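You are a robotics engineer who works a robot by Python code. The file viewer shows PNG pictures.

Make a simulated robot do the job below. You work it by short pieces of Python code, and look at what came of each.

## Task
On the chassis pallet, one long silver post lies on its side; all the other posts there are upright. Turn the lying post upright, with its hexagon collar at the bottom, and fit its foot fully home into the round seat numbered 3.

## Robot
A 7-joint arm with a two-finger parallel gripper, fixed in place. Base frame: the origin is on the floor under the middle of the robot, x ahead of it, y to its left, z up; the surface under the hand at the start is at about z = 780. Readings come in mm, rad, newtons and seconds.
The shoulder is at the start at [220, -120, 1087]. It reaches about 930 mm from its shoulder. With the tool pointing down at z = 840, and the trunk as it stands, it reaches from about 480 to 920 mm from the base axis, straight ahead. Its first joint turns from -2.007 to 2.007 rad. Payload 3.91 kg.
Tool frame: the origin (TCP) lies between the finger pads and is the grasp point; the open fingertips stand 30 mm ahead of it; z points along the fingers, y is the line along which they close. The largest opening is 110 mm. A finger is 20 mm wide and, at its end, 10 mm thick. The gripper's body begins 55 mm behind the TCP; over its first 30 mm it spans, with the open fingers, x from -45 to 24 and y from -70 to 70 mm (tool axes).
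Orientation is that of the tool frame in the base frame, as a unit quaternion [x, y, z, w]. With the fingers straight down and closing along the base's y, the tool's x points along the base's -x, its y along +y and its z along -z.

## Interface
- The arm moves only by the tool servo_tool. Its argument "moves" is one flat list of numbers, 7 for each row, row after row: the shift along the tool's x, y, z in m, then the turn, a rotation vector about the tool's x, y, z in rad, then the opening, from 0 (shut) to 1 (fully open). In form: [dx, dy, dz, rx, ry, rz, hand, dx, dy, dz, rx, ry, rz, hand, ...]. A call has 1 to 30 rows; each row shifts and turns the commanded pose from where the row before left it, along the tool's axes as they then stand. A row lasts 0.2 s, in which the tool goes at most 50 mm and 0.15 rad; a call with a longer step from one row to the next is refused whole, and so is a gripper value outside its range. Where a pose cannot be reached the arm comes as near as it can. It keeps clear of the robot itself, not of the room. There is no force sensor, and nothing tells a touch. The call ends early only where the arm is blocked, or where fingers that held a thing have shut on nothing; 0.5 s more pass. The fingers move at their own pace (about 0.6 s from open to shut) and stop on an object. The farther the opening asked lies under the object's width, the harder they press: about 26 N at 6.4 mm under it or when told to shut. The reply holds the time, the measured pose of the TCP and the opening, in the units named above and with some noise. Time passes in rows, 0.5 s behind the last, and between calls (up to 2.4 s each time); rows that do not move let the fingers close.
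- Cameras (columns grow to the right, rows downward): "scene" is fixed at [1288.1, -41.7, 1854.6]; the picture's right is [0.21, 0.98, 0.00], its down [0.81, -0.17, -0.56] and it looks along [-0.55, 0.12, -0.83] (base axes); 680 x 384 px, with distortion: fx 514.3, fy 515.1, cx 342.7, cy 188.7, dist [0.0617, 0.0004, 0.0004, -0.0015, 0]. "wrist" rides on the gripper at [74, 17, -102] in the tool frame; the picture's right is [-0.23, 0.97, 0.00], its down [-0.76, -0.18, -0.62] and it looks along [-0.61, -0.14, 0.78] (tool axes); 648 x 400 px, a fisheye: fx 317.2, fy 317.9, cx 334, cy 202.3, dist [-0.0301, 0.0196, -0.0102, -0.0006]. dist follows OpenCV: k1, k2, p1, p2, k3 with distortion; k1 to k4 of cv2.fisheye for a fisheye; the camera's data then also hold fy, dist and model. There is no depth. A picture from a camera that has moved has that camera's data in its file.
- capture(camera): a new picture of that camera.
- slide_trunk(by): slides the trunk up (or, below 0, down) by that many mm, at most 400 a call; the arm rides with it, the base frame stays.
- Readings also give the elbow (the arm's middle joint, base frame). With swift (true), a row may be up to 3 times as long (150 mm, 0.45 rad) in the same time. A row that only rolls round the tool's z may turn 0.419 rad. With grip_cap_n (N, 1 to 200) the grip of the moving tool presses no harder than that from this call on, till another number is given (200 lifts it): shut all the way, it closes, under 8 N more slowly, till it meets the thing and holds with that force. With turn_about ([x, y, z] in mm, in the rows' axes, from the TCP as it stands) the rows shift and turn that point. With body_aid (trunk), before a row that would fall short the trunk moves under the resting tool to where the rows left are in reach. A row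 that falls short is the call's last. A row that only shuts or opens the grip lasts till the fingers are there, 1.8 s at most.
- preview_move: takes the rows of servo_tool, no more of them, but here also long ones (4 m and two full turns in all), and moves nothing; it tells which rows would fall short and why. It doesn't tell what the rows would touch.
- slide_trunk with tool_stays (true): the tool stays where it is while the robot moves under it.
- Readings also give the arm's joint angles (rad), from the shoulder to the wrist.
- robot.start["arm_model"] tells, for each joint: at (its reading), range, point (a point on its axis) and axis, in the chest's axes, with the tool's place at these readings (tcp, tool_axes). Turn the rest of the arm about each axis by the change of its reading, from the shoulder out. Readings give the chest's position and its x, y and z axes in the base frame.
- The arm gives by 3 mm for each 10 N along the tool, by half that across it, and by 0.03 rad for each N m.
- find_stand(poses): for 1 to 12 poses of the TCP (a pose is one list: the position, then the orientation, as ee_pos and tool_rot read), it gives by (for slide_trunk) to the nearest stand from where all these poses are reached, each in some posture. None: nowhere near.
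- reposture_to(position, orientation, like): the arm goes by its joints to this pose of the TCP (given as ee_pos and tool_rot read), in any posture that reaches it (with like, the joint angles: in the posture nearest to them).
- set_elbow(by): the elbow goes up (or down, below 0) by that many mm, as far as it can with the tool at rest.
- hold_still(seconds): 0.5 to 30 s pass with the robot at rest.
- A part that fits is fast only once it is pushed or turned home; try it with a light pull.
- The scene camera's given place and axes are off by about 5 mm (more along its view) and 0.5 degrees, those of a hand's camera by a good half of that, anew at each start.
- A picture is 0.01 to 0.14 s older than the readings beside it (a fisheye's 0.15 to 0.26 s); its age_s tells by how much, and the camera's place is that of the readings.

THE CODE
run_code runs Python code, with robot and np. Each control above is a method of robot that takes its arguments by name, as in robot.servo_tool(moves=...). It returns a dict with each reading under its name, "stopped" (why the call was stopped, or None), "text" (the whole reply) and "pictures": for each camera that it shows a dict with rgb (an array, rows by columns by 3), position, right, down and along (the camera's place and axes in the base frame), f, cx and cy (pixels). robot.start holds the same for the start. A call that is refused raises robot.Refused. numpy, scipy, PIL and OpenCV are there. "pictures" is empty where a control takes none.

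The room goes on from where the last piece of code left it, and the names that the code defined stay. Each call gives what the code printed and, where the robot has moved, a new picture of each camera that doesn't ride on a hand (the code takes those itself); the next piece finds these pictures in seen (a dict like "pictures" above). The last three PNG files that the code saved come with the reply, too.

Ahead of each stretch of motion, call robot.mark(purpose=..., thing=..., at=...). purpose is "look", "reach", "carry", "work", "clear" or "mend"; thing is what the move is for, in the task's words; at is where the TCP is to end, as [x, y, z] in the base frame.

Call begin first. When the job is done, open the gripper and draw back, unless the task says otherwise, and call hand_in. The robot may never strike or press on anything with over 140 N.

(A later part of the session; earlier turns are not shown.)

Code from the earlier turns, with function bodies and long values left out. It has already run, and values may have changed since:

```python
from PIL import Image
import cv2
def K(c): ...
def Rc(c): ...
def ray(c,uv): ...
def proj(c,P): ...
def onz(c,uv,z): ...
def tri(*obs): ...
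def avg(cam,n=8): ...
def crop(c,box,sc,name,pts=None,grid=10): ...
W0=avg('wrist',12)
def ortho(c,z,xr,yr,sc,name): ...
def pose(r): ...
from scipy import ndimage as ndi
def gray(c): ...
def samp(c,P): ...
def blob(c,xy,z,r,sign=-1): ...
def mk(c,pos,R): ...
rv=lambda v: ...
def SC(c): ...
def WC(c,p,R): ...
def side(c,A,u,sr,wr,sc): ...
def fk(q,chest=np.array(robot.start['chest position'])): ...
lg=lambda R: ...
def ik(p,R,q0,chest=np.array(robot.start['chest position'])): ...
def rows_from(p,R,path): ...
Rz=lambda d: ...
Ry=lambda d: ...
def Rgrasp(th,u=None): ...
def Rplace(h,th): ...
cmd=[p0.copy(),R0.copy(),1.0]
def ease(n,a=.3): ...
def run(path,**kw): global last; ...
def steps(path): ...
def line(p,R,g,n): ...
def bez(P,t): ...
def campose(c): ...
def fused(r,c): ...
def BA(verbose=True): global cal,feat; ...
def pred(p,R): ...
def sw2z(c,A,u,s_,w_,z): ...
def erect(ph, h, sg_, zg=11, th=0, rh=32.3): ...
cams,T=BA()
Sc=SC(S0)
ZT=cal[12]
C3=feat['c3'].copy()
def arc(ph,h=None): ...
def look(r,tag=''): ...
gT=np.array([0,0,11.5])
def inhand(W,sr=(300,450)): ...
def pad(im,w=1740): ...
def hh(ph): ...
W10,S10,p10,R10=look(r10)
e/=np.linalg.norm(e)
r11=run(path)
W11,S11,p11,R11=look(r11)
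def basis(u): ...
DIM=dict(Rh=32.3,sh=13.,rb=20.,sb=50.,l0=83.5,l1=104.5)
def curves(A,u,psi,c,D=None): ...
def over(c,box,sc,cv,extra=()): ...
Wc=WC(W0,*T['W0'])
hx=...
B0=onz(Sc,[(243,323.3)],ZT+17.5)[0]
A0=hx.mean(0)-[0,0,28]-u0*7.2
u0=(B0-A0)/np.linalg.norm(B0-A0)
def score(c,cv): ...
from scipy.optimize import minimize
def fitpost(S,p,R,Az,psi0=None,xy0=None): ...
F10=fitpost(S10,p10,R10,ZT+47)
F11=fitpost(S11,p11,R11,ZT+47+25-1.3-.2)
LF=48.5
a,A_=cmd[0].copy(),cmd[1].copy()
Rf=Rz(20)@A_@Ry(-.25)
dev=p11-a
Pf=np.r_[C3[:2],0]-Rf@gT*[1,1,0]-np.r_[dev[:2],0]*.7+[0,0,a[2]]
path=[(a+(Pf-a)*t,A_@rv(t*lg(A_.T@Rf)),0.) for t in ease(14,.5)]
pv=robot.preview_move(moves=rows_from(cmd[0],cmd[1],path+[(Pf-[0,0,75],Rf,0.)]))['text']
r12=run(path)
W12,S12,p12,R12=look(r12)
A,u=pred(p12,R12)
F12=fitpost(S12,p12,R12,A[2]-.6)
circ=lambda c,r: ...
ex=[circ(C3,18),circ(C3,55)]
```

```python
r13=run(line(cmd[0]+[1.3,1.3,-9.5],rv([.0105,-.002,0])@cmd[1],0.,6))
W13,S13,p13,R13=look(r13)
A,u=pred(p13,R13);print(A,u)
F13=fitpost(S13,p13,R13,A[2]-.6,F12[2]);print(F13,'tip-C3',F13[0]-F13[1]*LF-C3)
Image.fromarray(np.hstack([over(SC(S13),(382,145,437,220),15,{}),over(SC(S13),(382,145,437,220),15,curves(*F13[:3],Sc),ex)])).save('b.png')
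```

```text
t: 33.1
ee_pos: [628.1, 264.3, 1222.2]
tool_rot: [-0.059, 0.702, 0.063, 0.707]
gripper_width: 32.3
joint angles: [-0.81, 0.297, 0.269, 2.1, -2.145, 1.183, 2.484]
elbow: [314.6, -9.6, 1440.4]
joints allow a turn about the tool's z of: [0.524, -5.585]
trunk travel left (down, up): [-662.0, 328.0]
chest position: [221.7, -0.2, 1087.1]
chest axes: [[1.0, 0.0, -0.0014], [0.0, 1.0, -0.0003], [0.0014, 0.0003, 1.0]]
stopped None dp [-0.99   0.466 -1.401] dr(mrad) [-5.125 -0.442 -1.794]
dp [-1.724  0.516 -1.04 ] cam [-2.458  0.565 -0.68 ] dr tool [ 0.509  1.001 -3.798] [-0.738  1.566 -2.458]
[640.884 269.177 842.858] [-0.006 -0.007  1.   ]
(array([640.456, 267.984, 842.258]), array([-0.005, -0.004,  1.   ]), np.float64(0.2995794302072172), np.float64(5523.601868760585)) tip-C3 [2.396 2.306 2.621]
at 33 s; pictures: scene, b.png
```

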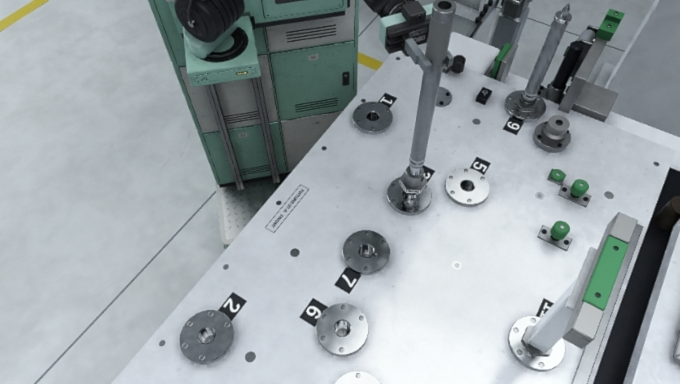

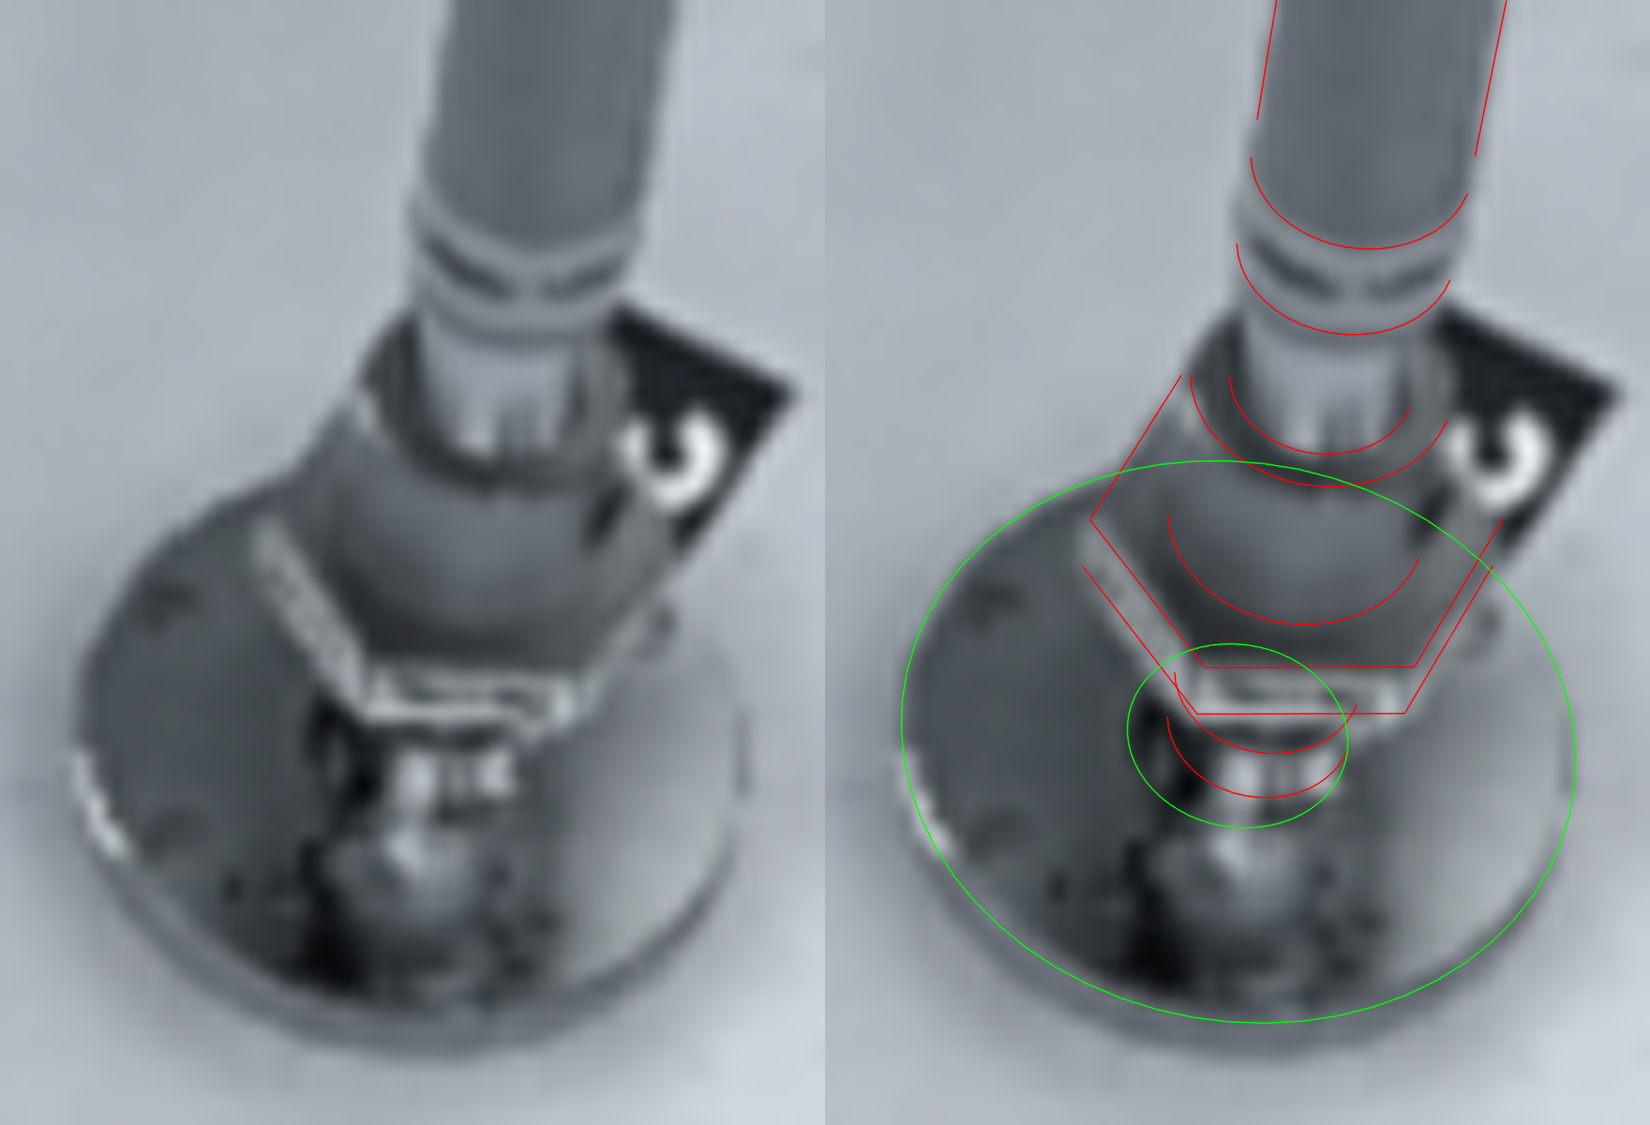

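```python
a,A_=cmd[0].copy(),cmd[1].copy();w_=np.array([-.0037,.0037,0])
robot.mark(purpose='carry',thing="the post's foot into seat 3",at=[float(v) for v in a-[0,0,51]])
path=[(a+[0,0,-d],rv(w_*t)@A_,0.) for d,t in[(.3,.4),(.9,.8),(2,1),(3.5,1),(5.5,1),(7.5,1),(9.5,1),(11.5,1),(13.5,1),(15,1)]]
r14=run(path)
W14,S14,p14,R14=look(r14)
A,u=pred(p14,R14);print(A,u)
F14=fitpost(S14,p14,R14,A[2]-.6,F12[2]);print(F14,'tip-C3',F14[0]-F14[1]*LF-C3)
Image.fromarray(np.vstack([inhand(W13),inhand(W14)])).save('a.png')
Image.fromarray(np.hstack([over(SC(S14),(382,145,437,220),15,{}),over(SC(S14),(382,145,437,220),15,curves(*F14[:3],Sc),ex)])).save('b.png')
```

```text
t: 35.4
ee_pos: [626.7, 262.5, 1207.3]
tool_rot: [-0.06, 0.702, 0.064, 0.707]
gripper_width: 32.3
joint angles: [-0.81, 0.321, 0.269, 2.119, -2.162, 1.21, 2.517]
elbow: [318.9, 1.7, 1438.9]
joints allow a turn about the tool's z of: [0.524, -5.585]
trunk travel left (down, up): [-662.0, 328.0]
chest position: [221.6, -0.2, 1087.2]
chest axes: [[1.0, 0.0, -0.0013], [0.0, 1.0, -0.0002], [0.0013, 0.0002, 1.0]]
stopped None dp [-2.39  -1.334 -1.301] dr(mrad) [-1.432 -4.156  1.034]
dp [-2.535 -1.06   0.055] cam [-2.68  -0.785  1.41 ] dr tool [-0.953 -2.478 -2.299] [-0.836 -1.12  -2.469]
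[639.868 267.003 828.938] [-0.005 -0.006  1.   ]
(array([639.456, 266.033, 828.338]), array([-0.004, -0.003,  1.   ]), np.float64(0.3013421436995618), np.float64(5331.427732263558)) tip-C3 [  1.372   0.305 -11.299]
at 35 s; pictures: scene, a.png, b.png
```

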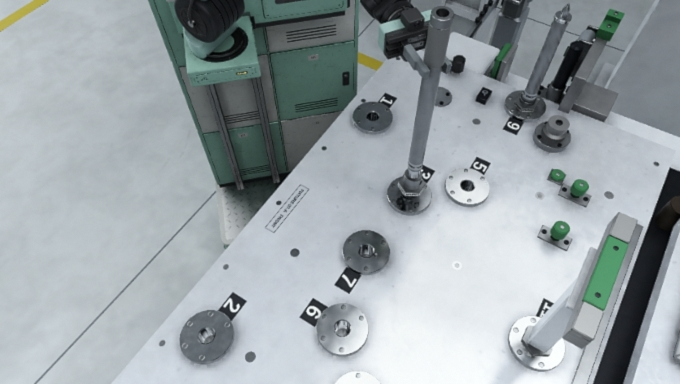

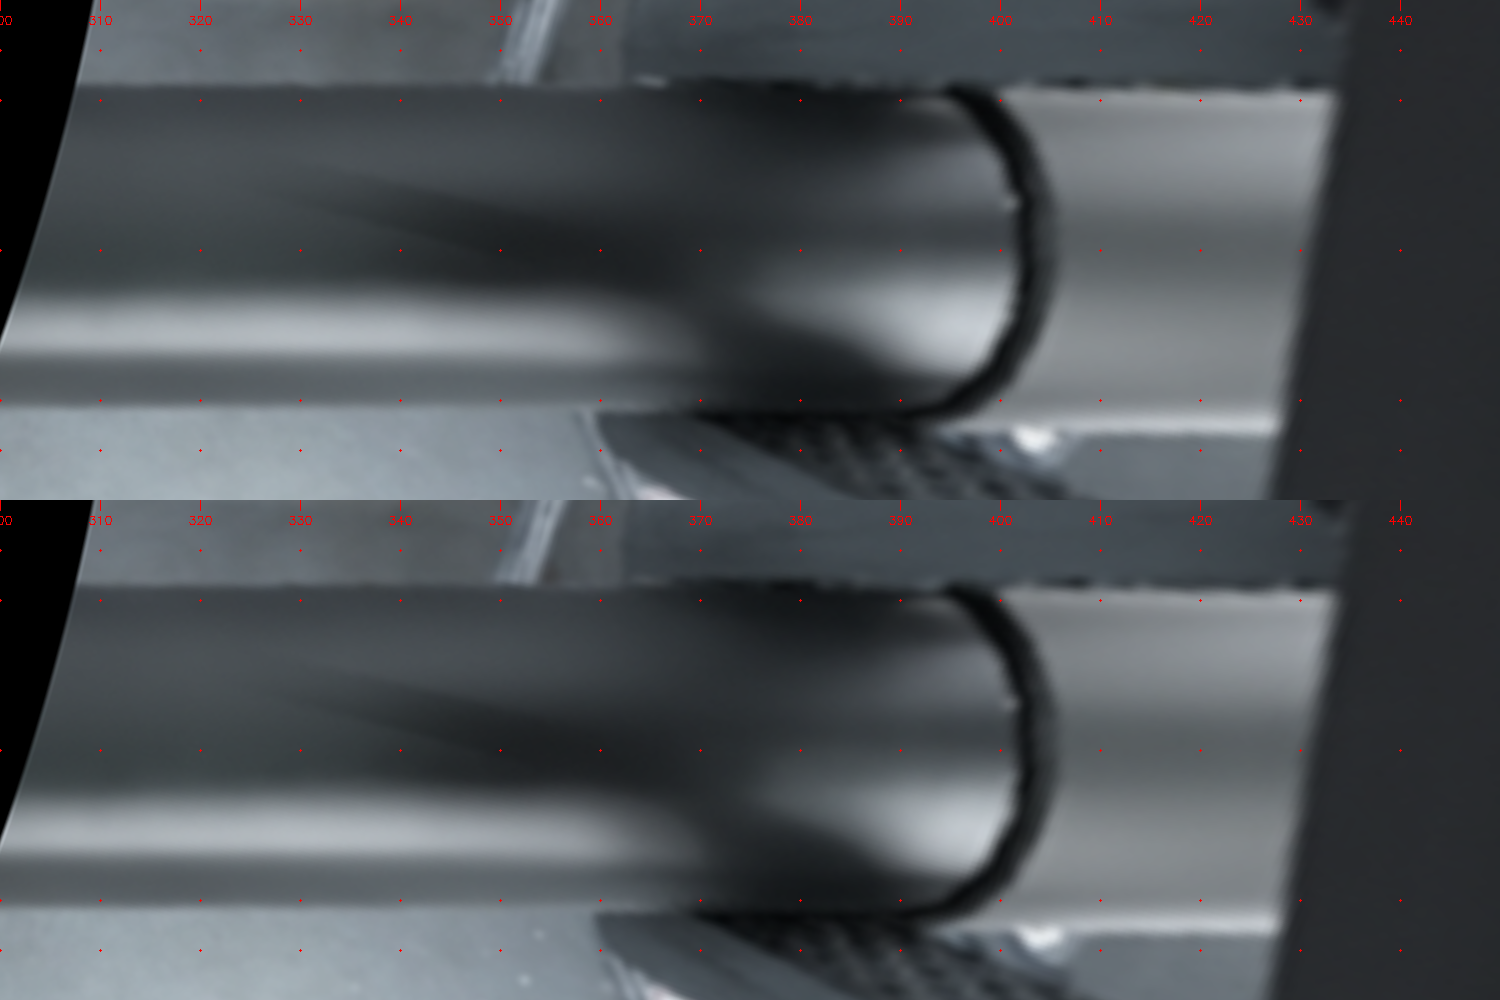

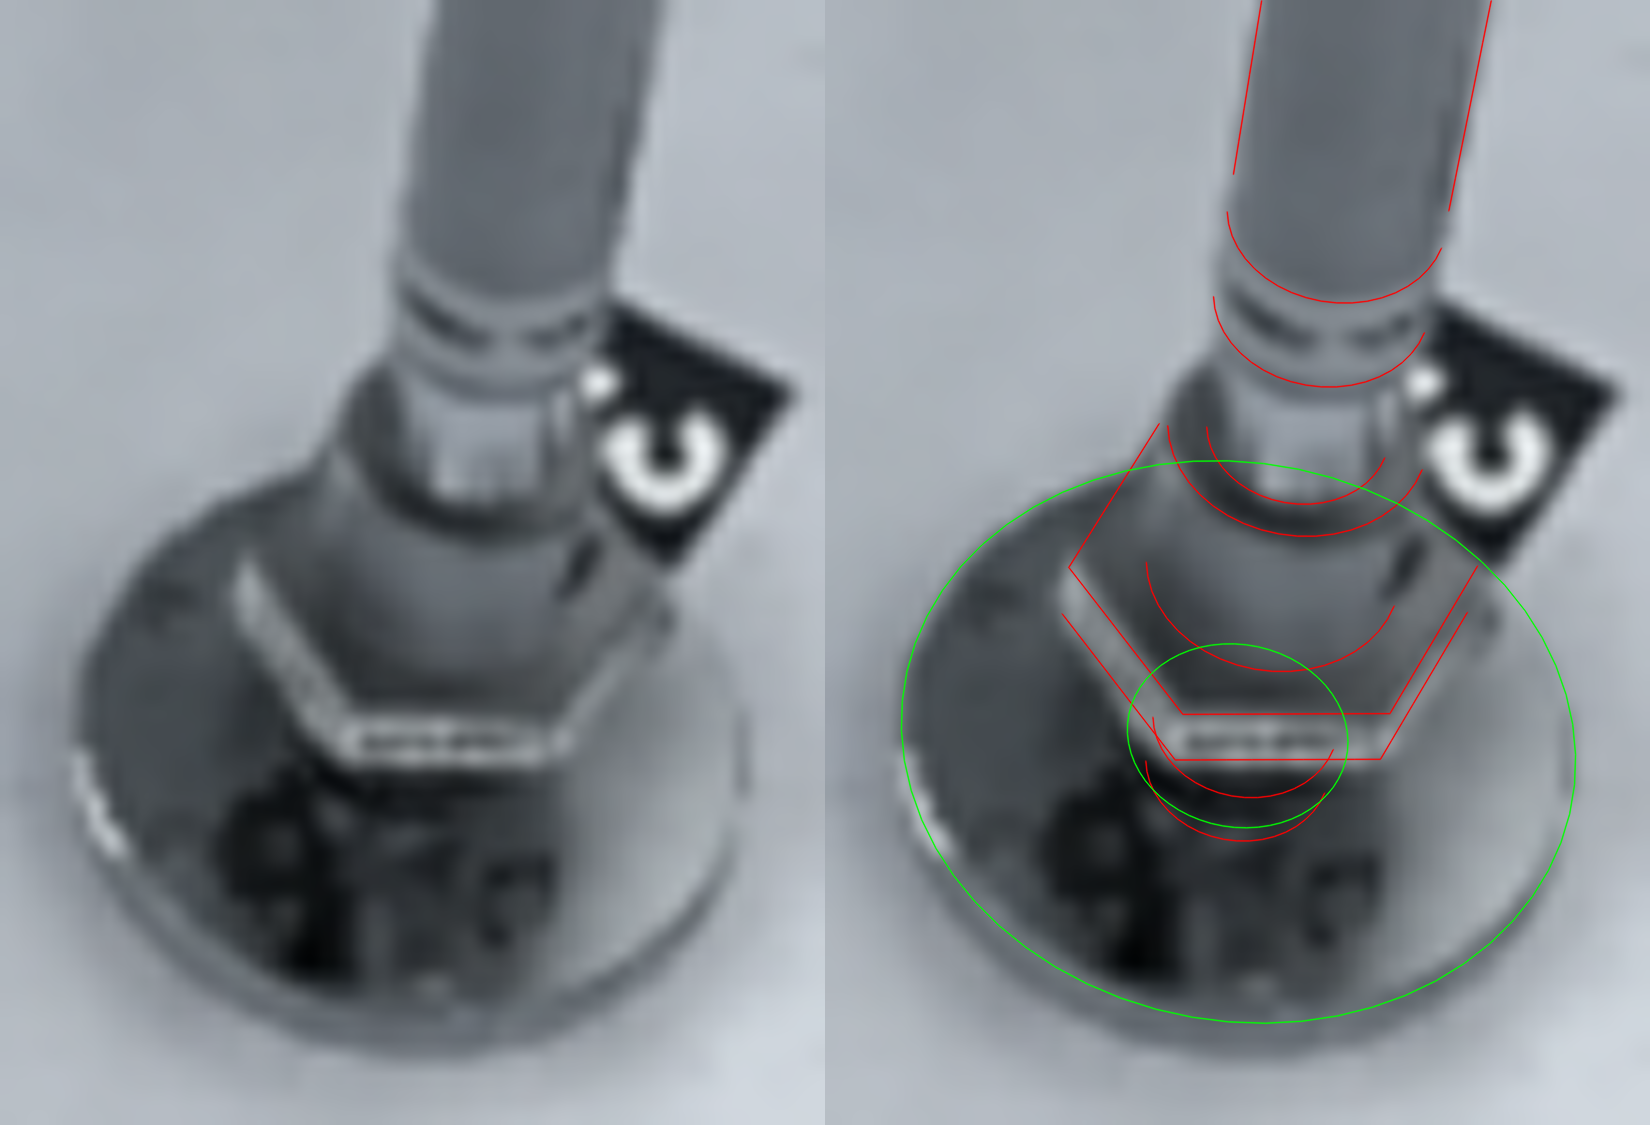

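```python
tgt=cmd[0]+[1.0,1.0,-47]
robot.mark(purpose='work',thing="press the post's foot home in seat 3",at=[float(v) for v in tgt])
r15=run(line(tgt,cmd[1],0.,14))
W15,S15,p15,R15=look(r15)
A,u=pred(p15,R15);print(A,u)
def fith(S,psi,z0):
    # height of the collar with the foot in the bore
    c=SC(S);c['gs']=ndi.spline_filter(gray(c),3);lat=np.array([.427,.904,0]);best=None
    mkp=lambda x:(C3+lat*x[0]+[0,0,x[1]],np.array([0,0,1.])+lat*x[3]/400,x[2]/30)
    for d in(-6,-3,0,3,6,10,14):
        x=np.array([0,z0+d,psi*30,0]);o=minimize(lambda x:-score(c,curves(*mkp(x),c)),x,method='Nelder-Mead',options=dict(initial_simplex=np.vstack([x,x+np.eye(4)]),xatol=.05,fatol=1))
        if best is None or o.fun<best.fun:best=o
    print('lat,gap,psi,toplat',best.x,-best.fun);return mkp(best.x)
fith(S14,.3,37);F15=fith(S15,.3,0)
Image.fromarray(np.vstack([inhand(W14),inhand(W15)])).save('a.png')
Image.fromarray(np.hstack([over(SC(S15),(382,145,437,220),15,{}),over(SC(S15),(382,145,437,220),15,curves(C3,np.array([0,0,1.]),F15[2],Sc),ex[1:])])).save('b.png')
```

```text
t: 38.2
ee_pos: [626.6, 263.8, 1171.9]
tool_rot: [-0.058, 0.694, 0.062, 0.715]
gripper_width: 32.4
joint angles: [-0.817, 0.408, 0.264, 2.143, -2.217, 1.302, 2.606]
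elbow: [336.7, 24.8, 1419.8]
joints allow a turn about the tool's z of: [0.349, -5.76]
trunk travel left (down, up): [-662.0, 328.0]
chest position: [221.6, -1.2, 1086.6]
chest axes: [[1.0, 0.0, -0.0005], [0.0, 1.0, 0.0001], [0.0005, -0.0001, 1.0]]
stopped None dp [-3.49  -1.034 10.299] dr(mrad) [  0.548 -26.676  -4.685]
dp [-3.131 -1.259 11.485] cam [-2.772 -1.484 12.671] dr tool [  2.891 -24.467  -3.384] [  1.3   -22.534  -2.659]
[648.57  268.787 793.763] [-0.027 -0.009  1.   ]
lat,gap,psi,toplat [ 0.914 36.137  9.108 -2.63 ] 5322.48357453768
lat,gap,psi,toplat [ 1.115  0.686  9.294 -2.376] 4137.667817666493
at 38 s; pictures: scene, a.png, b.png
```

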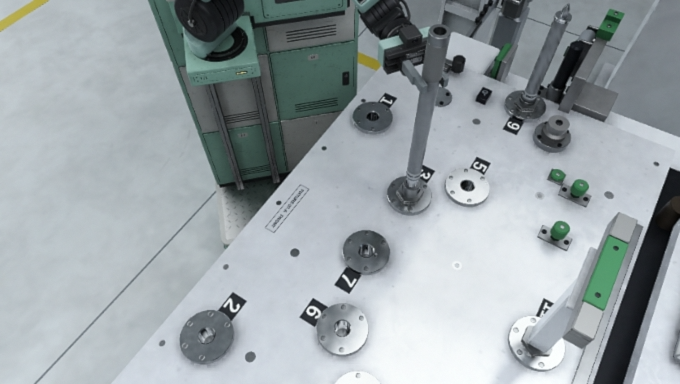

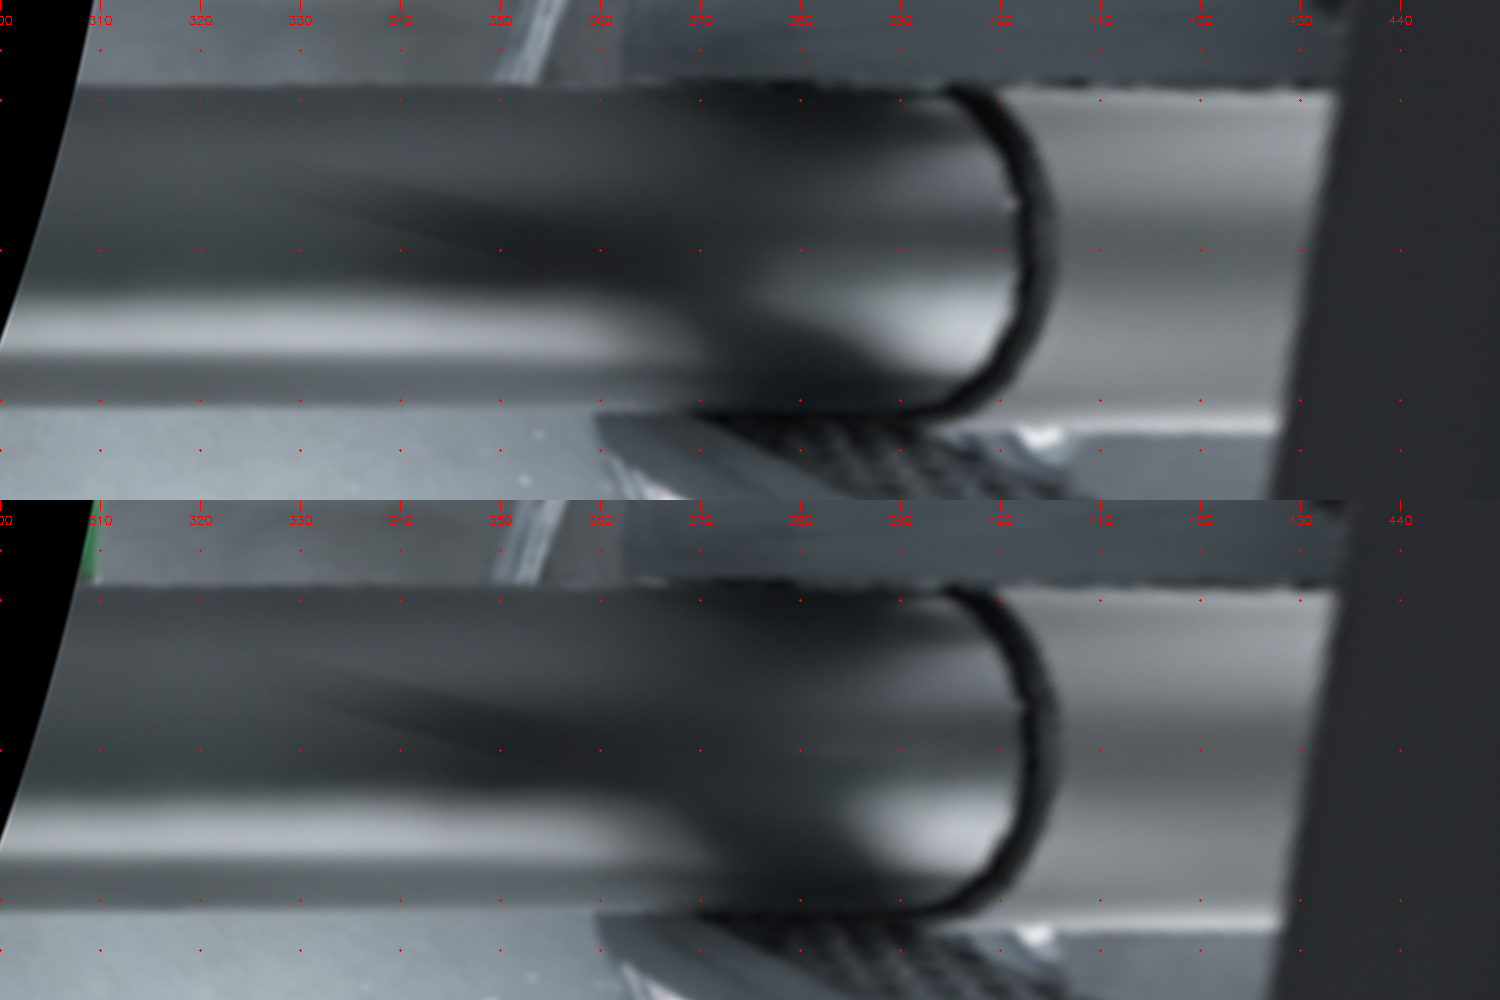

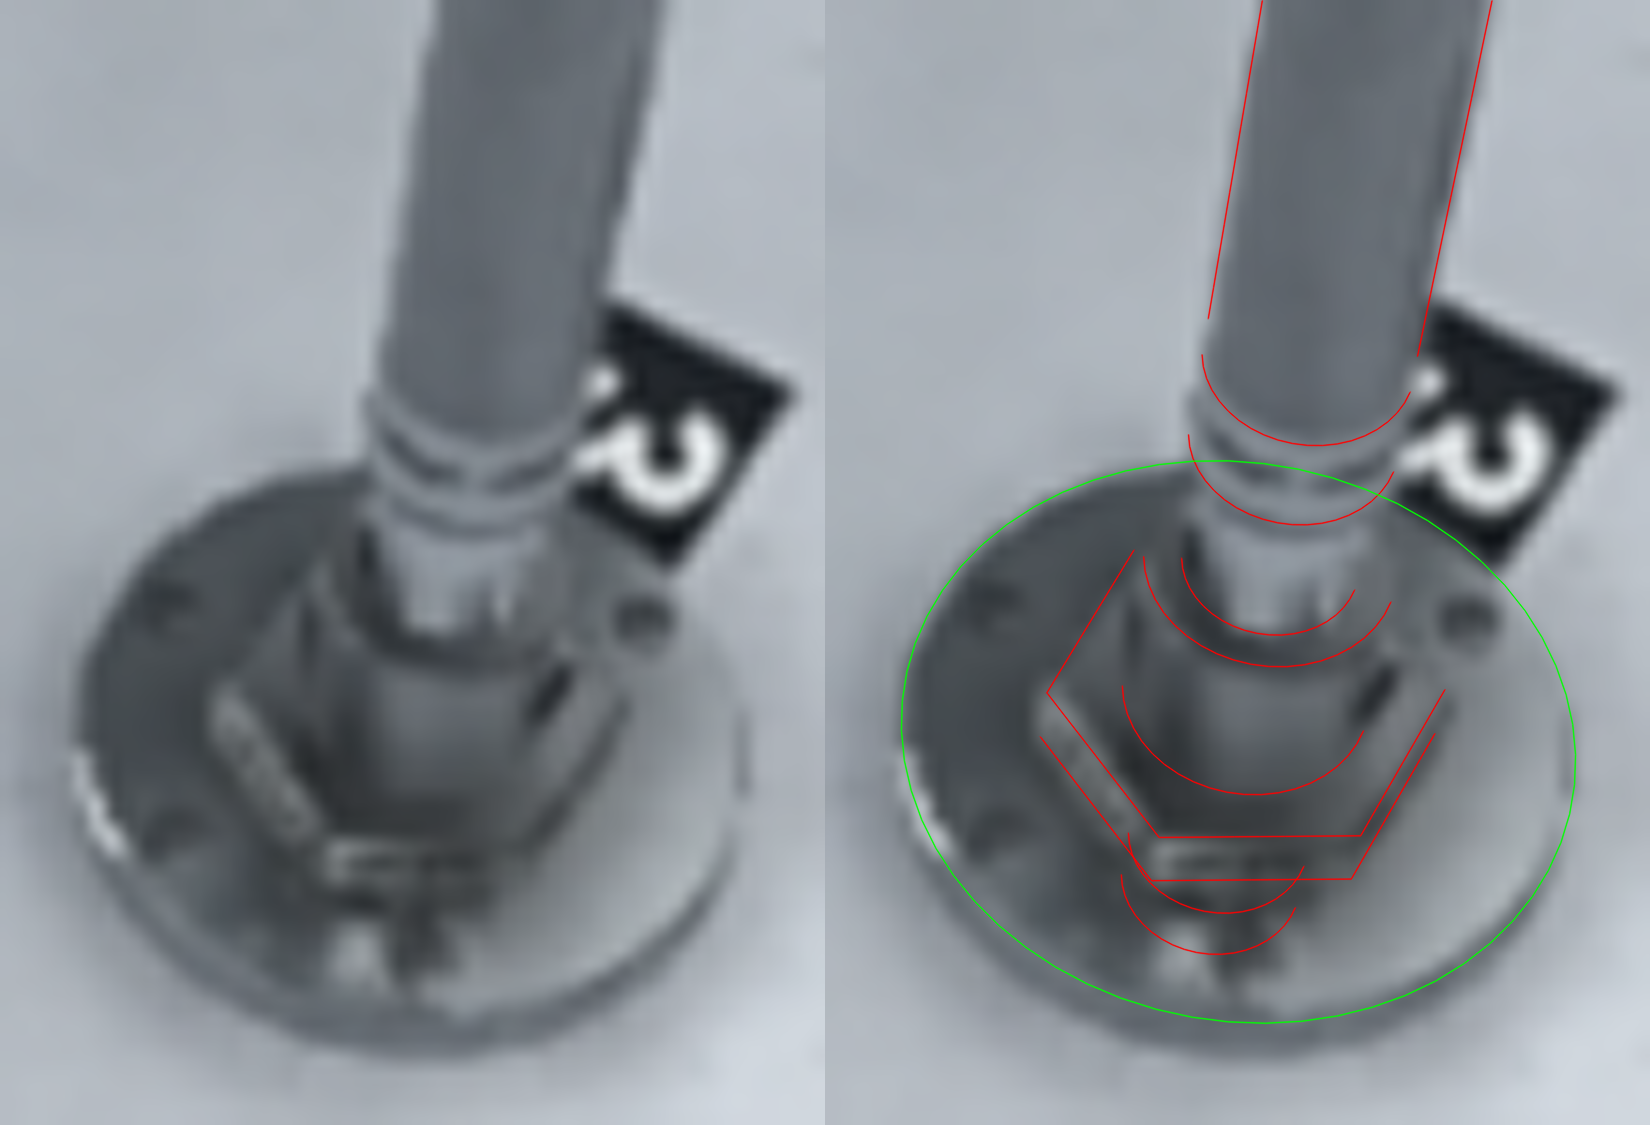

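```python
tgt=cmd[0]+[1.0,.5,-7]
robot.mark(purpose='work',thing="press the post's foot home in seat 3",at=[float(v) for v in tgt])
r16=run(line(tgt,cmd[1]@Ry(.6),0.,5))
W16,S16,p16,R16=look(r16)
F16=fith(S16,.3,0)
def top(S,z):
    c=SC(S);uv=blob(c,C3[:2]+[-1,-1],z,15);d=ray(c,uv)[0];e=(C3-c['position'])*[1,1,0];L=np.linalg.norm(e);e/=L
    return uv,c['position']+d*L/(d@e)-C3
for S_,z in((S14,C3[2]+487+37),(S15,C3[2]+488),(S16,C3[2]+488)): print(top(S_,z))
Image.fromarray(np.vstack([inhand(W15),inhand(W16)])).save('a.png')
Image.fromarray(np.hstack([over(SC(S_),(382,145,437,220),15,{}) for S_ in(S15,S16)])).save('b.png')
Image.fromarray(np.hstack([over(SC(S_),(400,15,455,95),12,{}) for S_ in(S15,S16)])).save('c.png')
```

```text
t: 39.6
ee_pos: [628.9, 265.5, 1170.8]
tool_rot: [-0.058, 0.693, 0.063, 0.716]
gripper_width: 32.4
joint angles: [-0.817, 0.419, 0.262, 2.142, -2.225, 1.307, 2.615]
elbow: [341.6, 28.2, 1419.0]
joints allow a turn about the tool's z of: [0.349, -5.76]
trunk travel left (down, up): [-662.0, 328.0]
chest position: [221.1, -1.4, 1086.4]
chest axes: [[1.0, 0.0, -0.0001], [0.0, 1.0, 0.0003], [0.0001, -0.0003, 1.0]]
stopped None dp [-2.19   0.166 16.199] dr(mrad) [  4.003 -39.689  -3.344]
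dp [-2.405 -0.434 15.899] cam [-2.621 -1.035 15.599] dr tool [  1.564 -38.081  -2.57 ] [  0.049 -36.358  -2.212]
lat,gap,psi,toplat [ 1.103  0.52   9.46  -1.262] 4135.92871356637
(array([442.146,  12.231]), array([ -0.989,  -2.061, 526.196]))
(array([439.466,  30.505]), array([ -0.436,  -0.908, 490.897]))
(array([440.096,  30.916]), array([  0.059,   0.123, 490.264]))
at 40 s; pictures: scene, a.png, b.png, c.png
```

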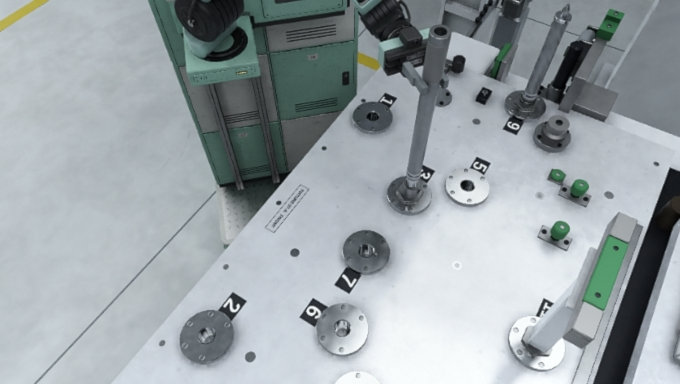

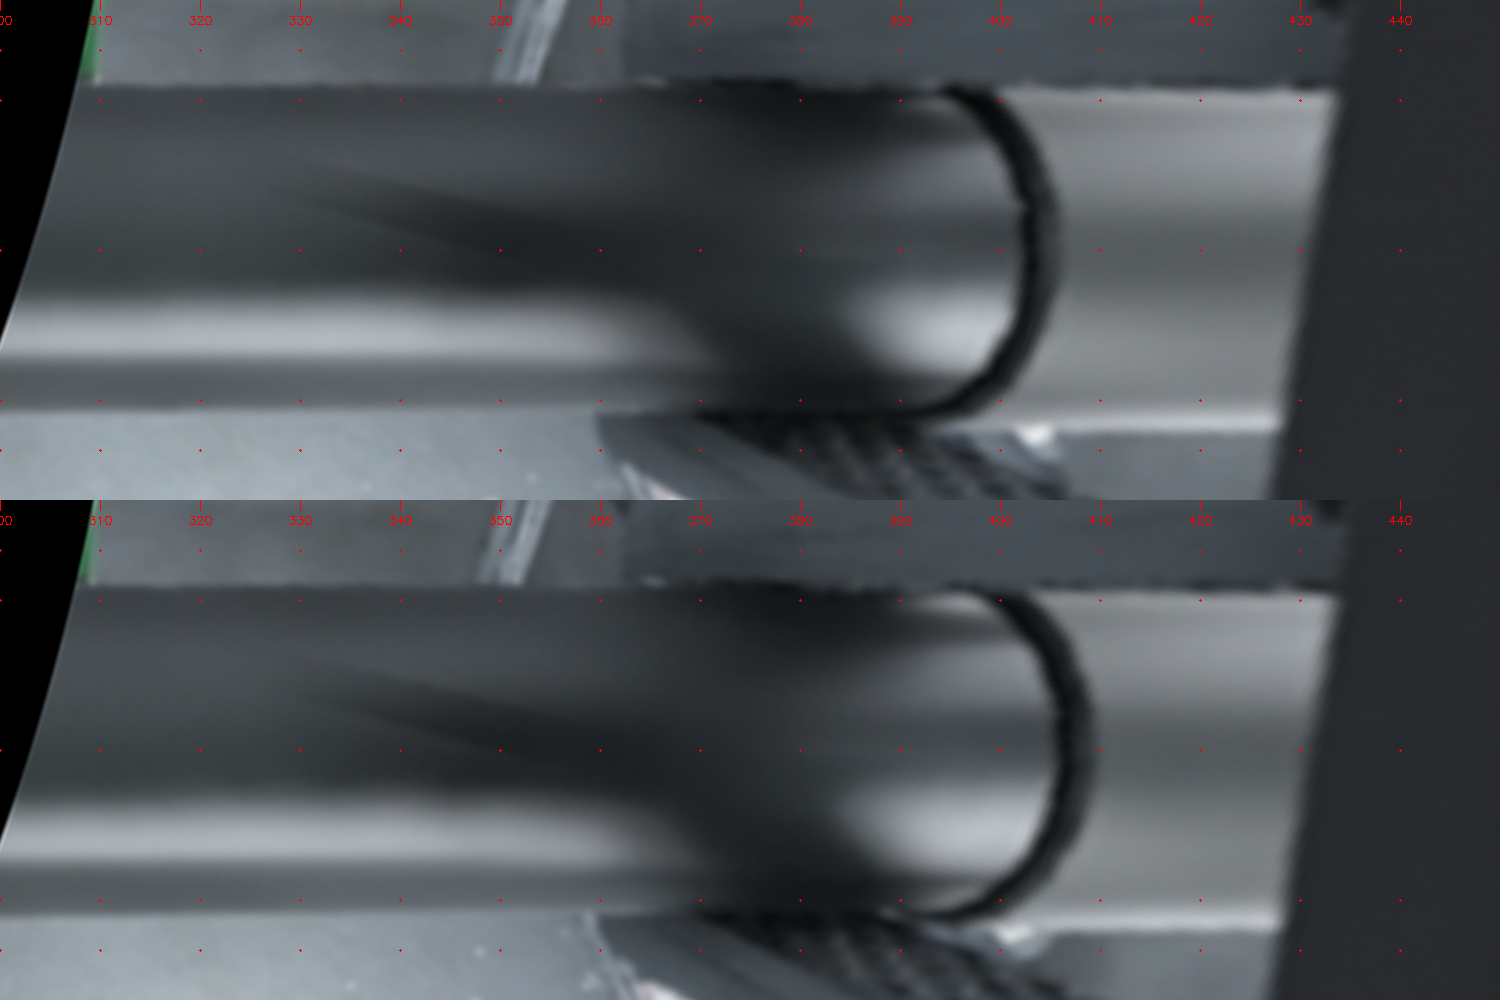

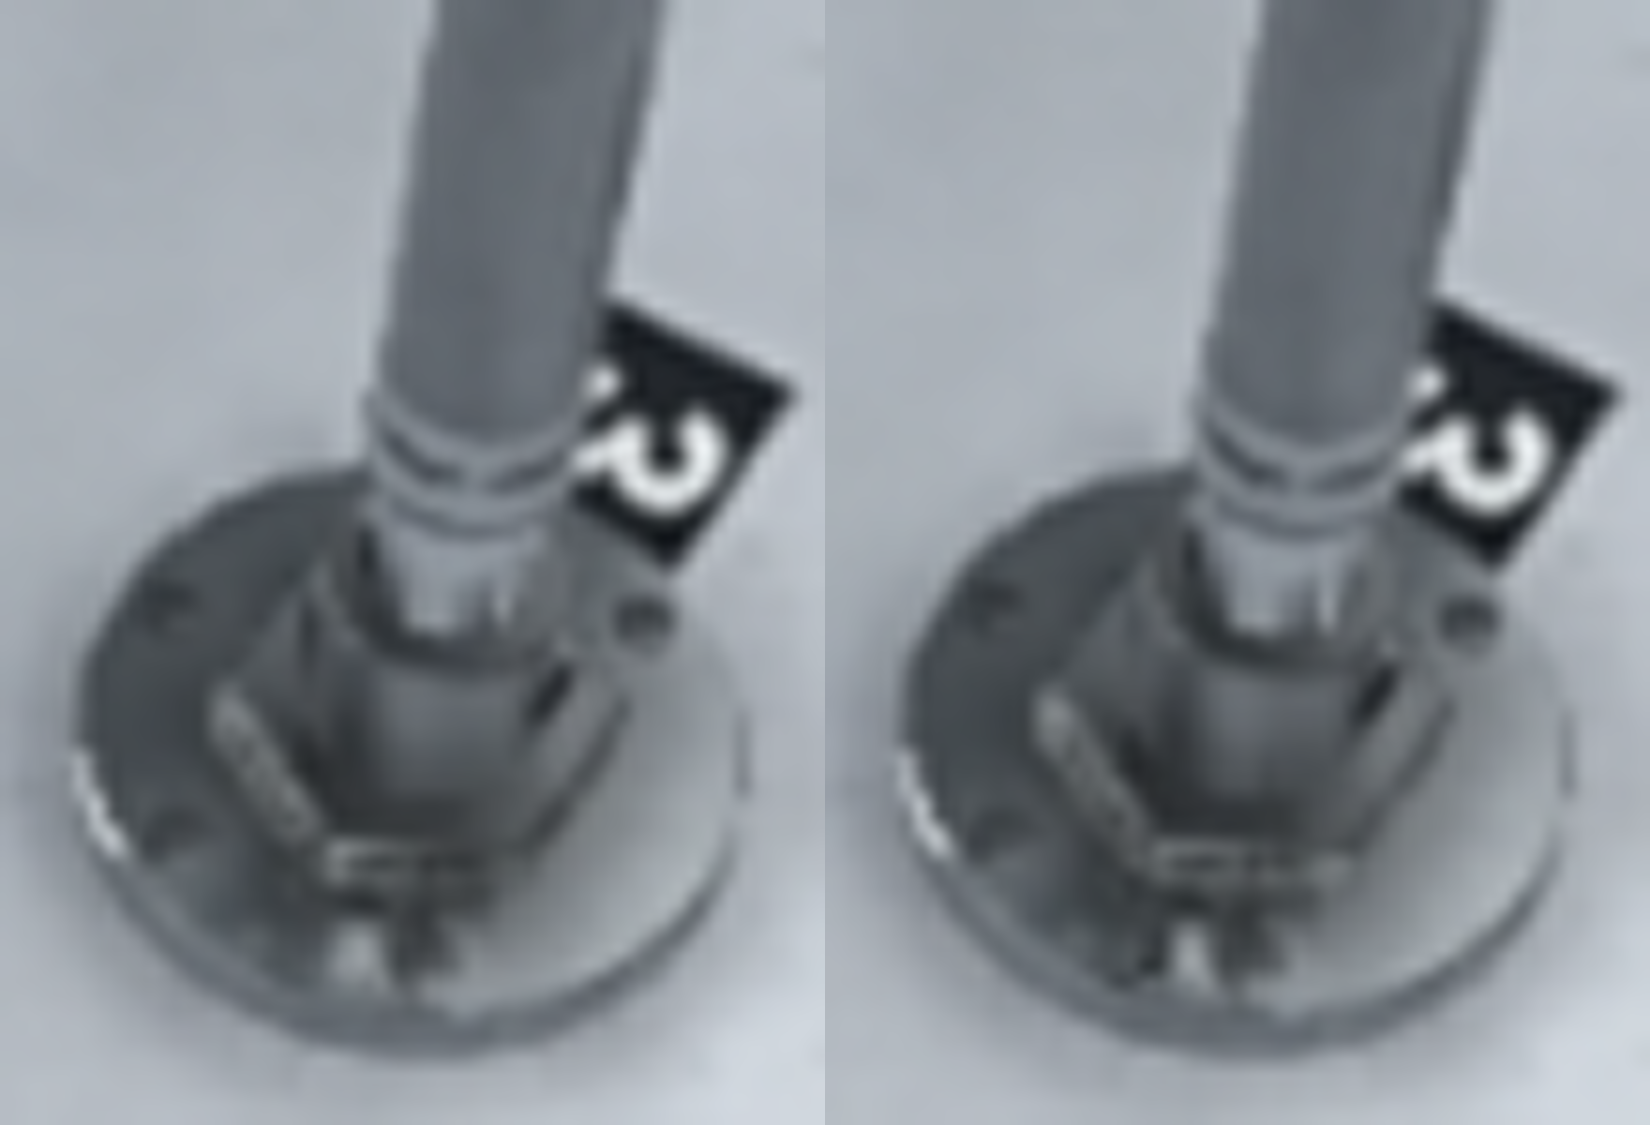

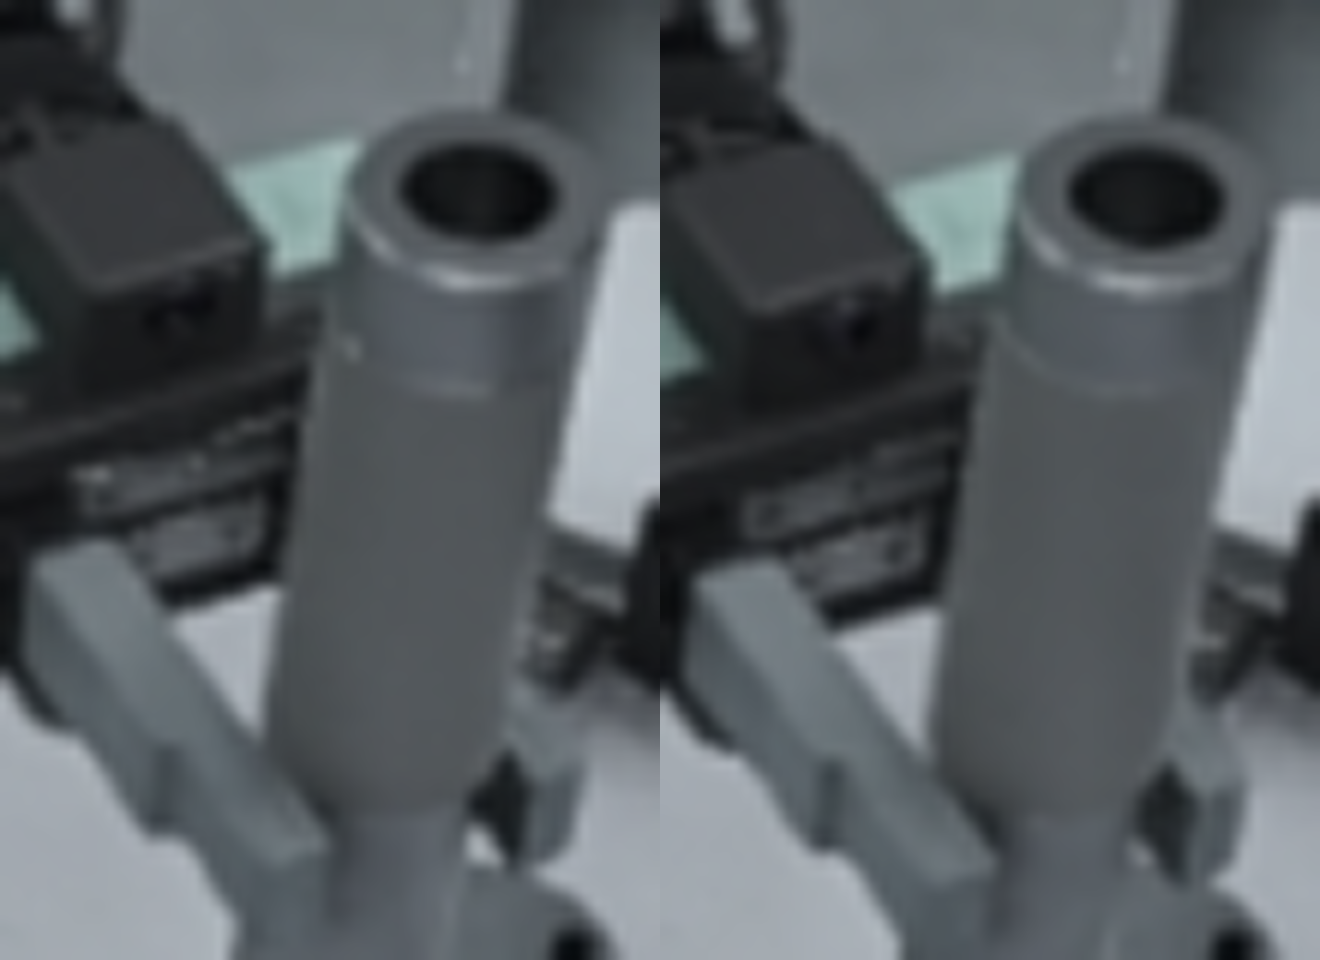

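```python
tgt=cmd[0].copy();tgt[2]=1176.0
robot.mark(purpose='work',thing="light pull on the post to check its fit in seat 3",at=[float(v) for v in tgt])
r17=run(line(tgt,cmd[1]@Ry(-.6),0.,7))
W17,S17,p17,R17=look(r17)
F17=fith(S17,.3,0);print(top(S17,C3[2]+490))
Image.fromarray(np.vstack([inhand(W14),inhand(W17)])).save('a.png')
Image.fromarray(np.hstack([over(SC(S_),(382,145,437,220),15,{}) for S_ in(S16,S17)])).save('b.png')
```

```text
t: 41.4
ee_pos: [628.9, 265.1, 1175.8]
tool_rot: [-0.061, 0.704, 0.061, 0.705]
gripper_width: 32.3
joint angles: [-0.808, 0.389, 0.271, 2.138, -2.199, 1.258, 2.583]
elbow: [338.4, 12.9, 1423.8]
joints allow a turn about the tool's z of: [0.524, -5.76]
trunk travel left (down, up): [-662.0, 328.0]
chest position: [220.8, -0.5, 1086.1]
chest axes: [[1.0, 0.0, -0.0013], [0.0, 1.0, -0.0003], [0.0013, 0.0003, 1.0]]
stopped None dp [-2.19  -0.234 -0.2  ] dr(mrad) [-7.556  0.996 -1.771]
dp [-2.26 -1.02 -0.01] cam [-2.331 -1.805  0.181] dr tool [-0.672  3.748 -5.282] [-3.105  5.216 -3.29 ]
lat,gap,psi,toplat [ 1.39   1.817  9.028 -1.534] 4132.978205377979
(array([440.22 ,  30.283]), array([  0.06 ,   0.124, 491.54 ]))
at 41 s; pictures: scene, a.png, b.png
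```

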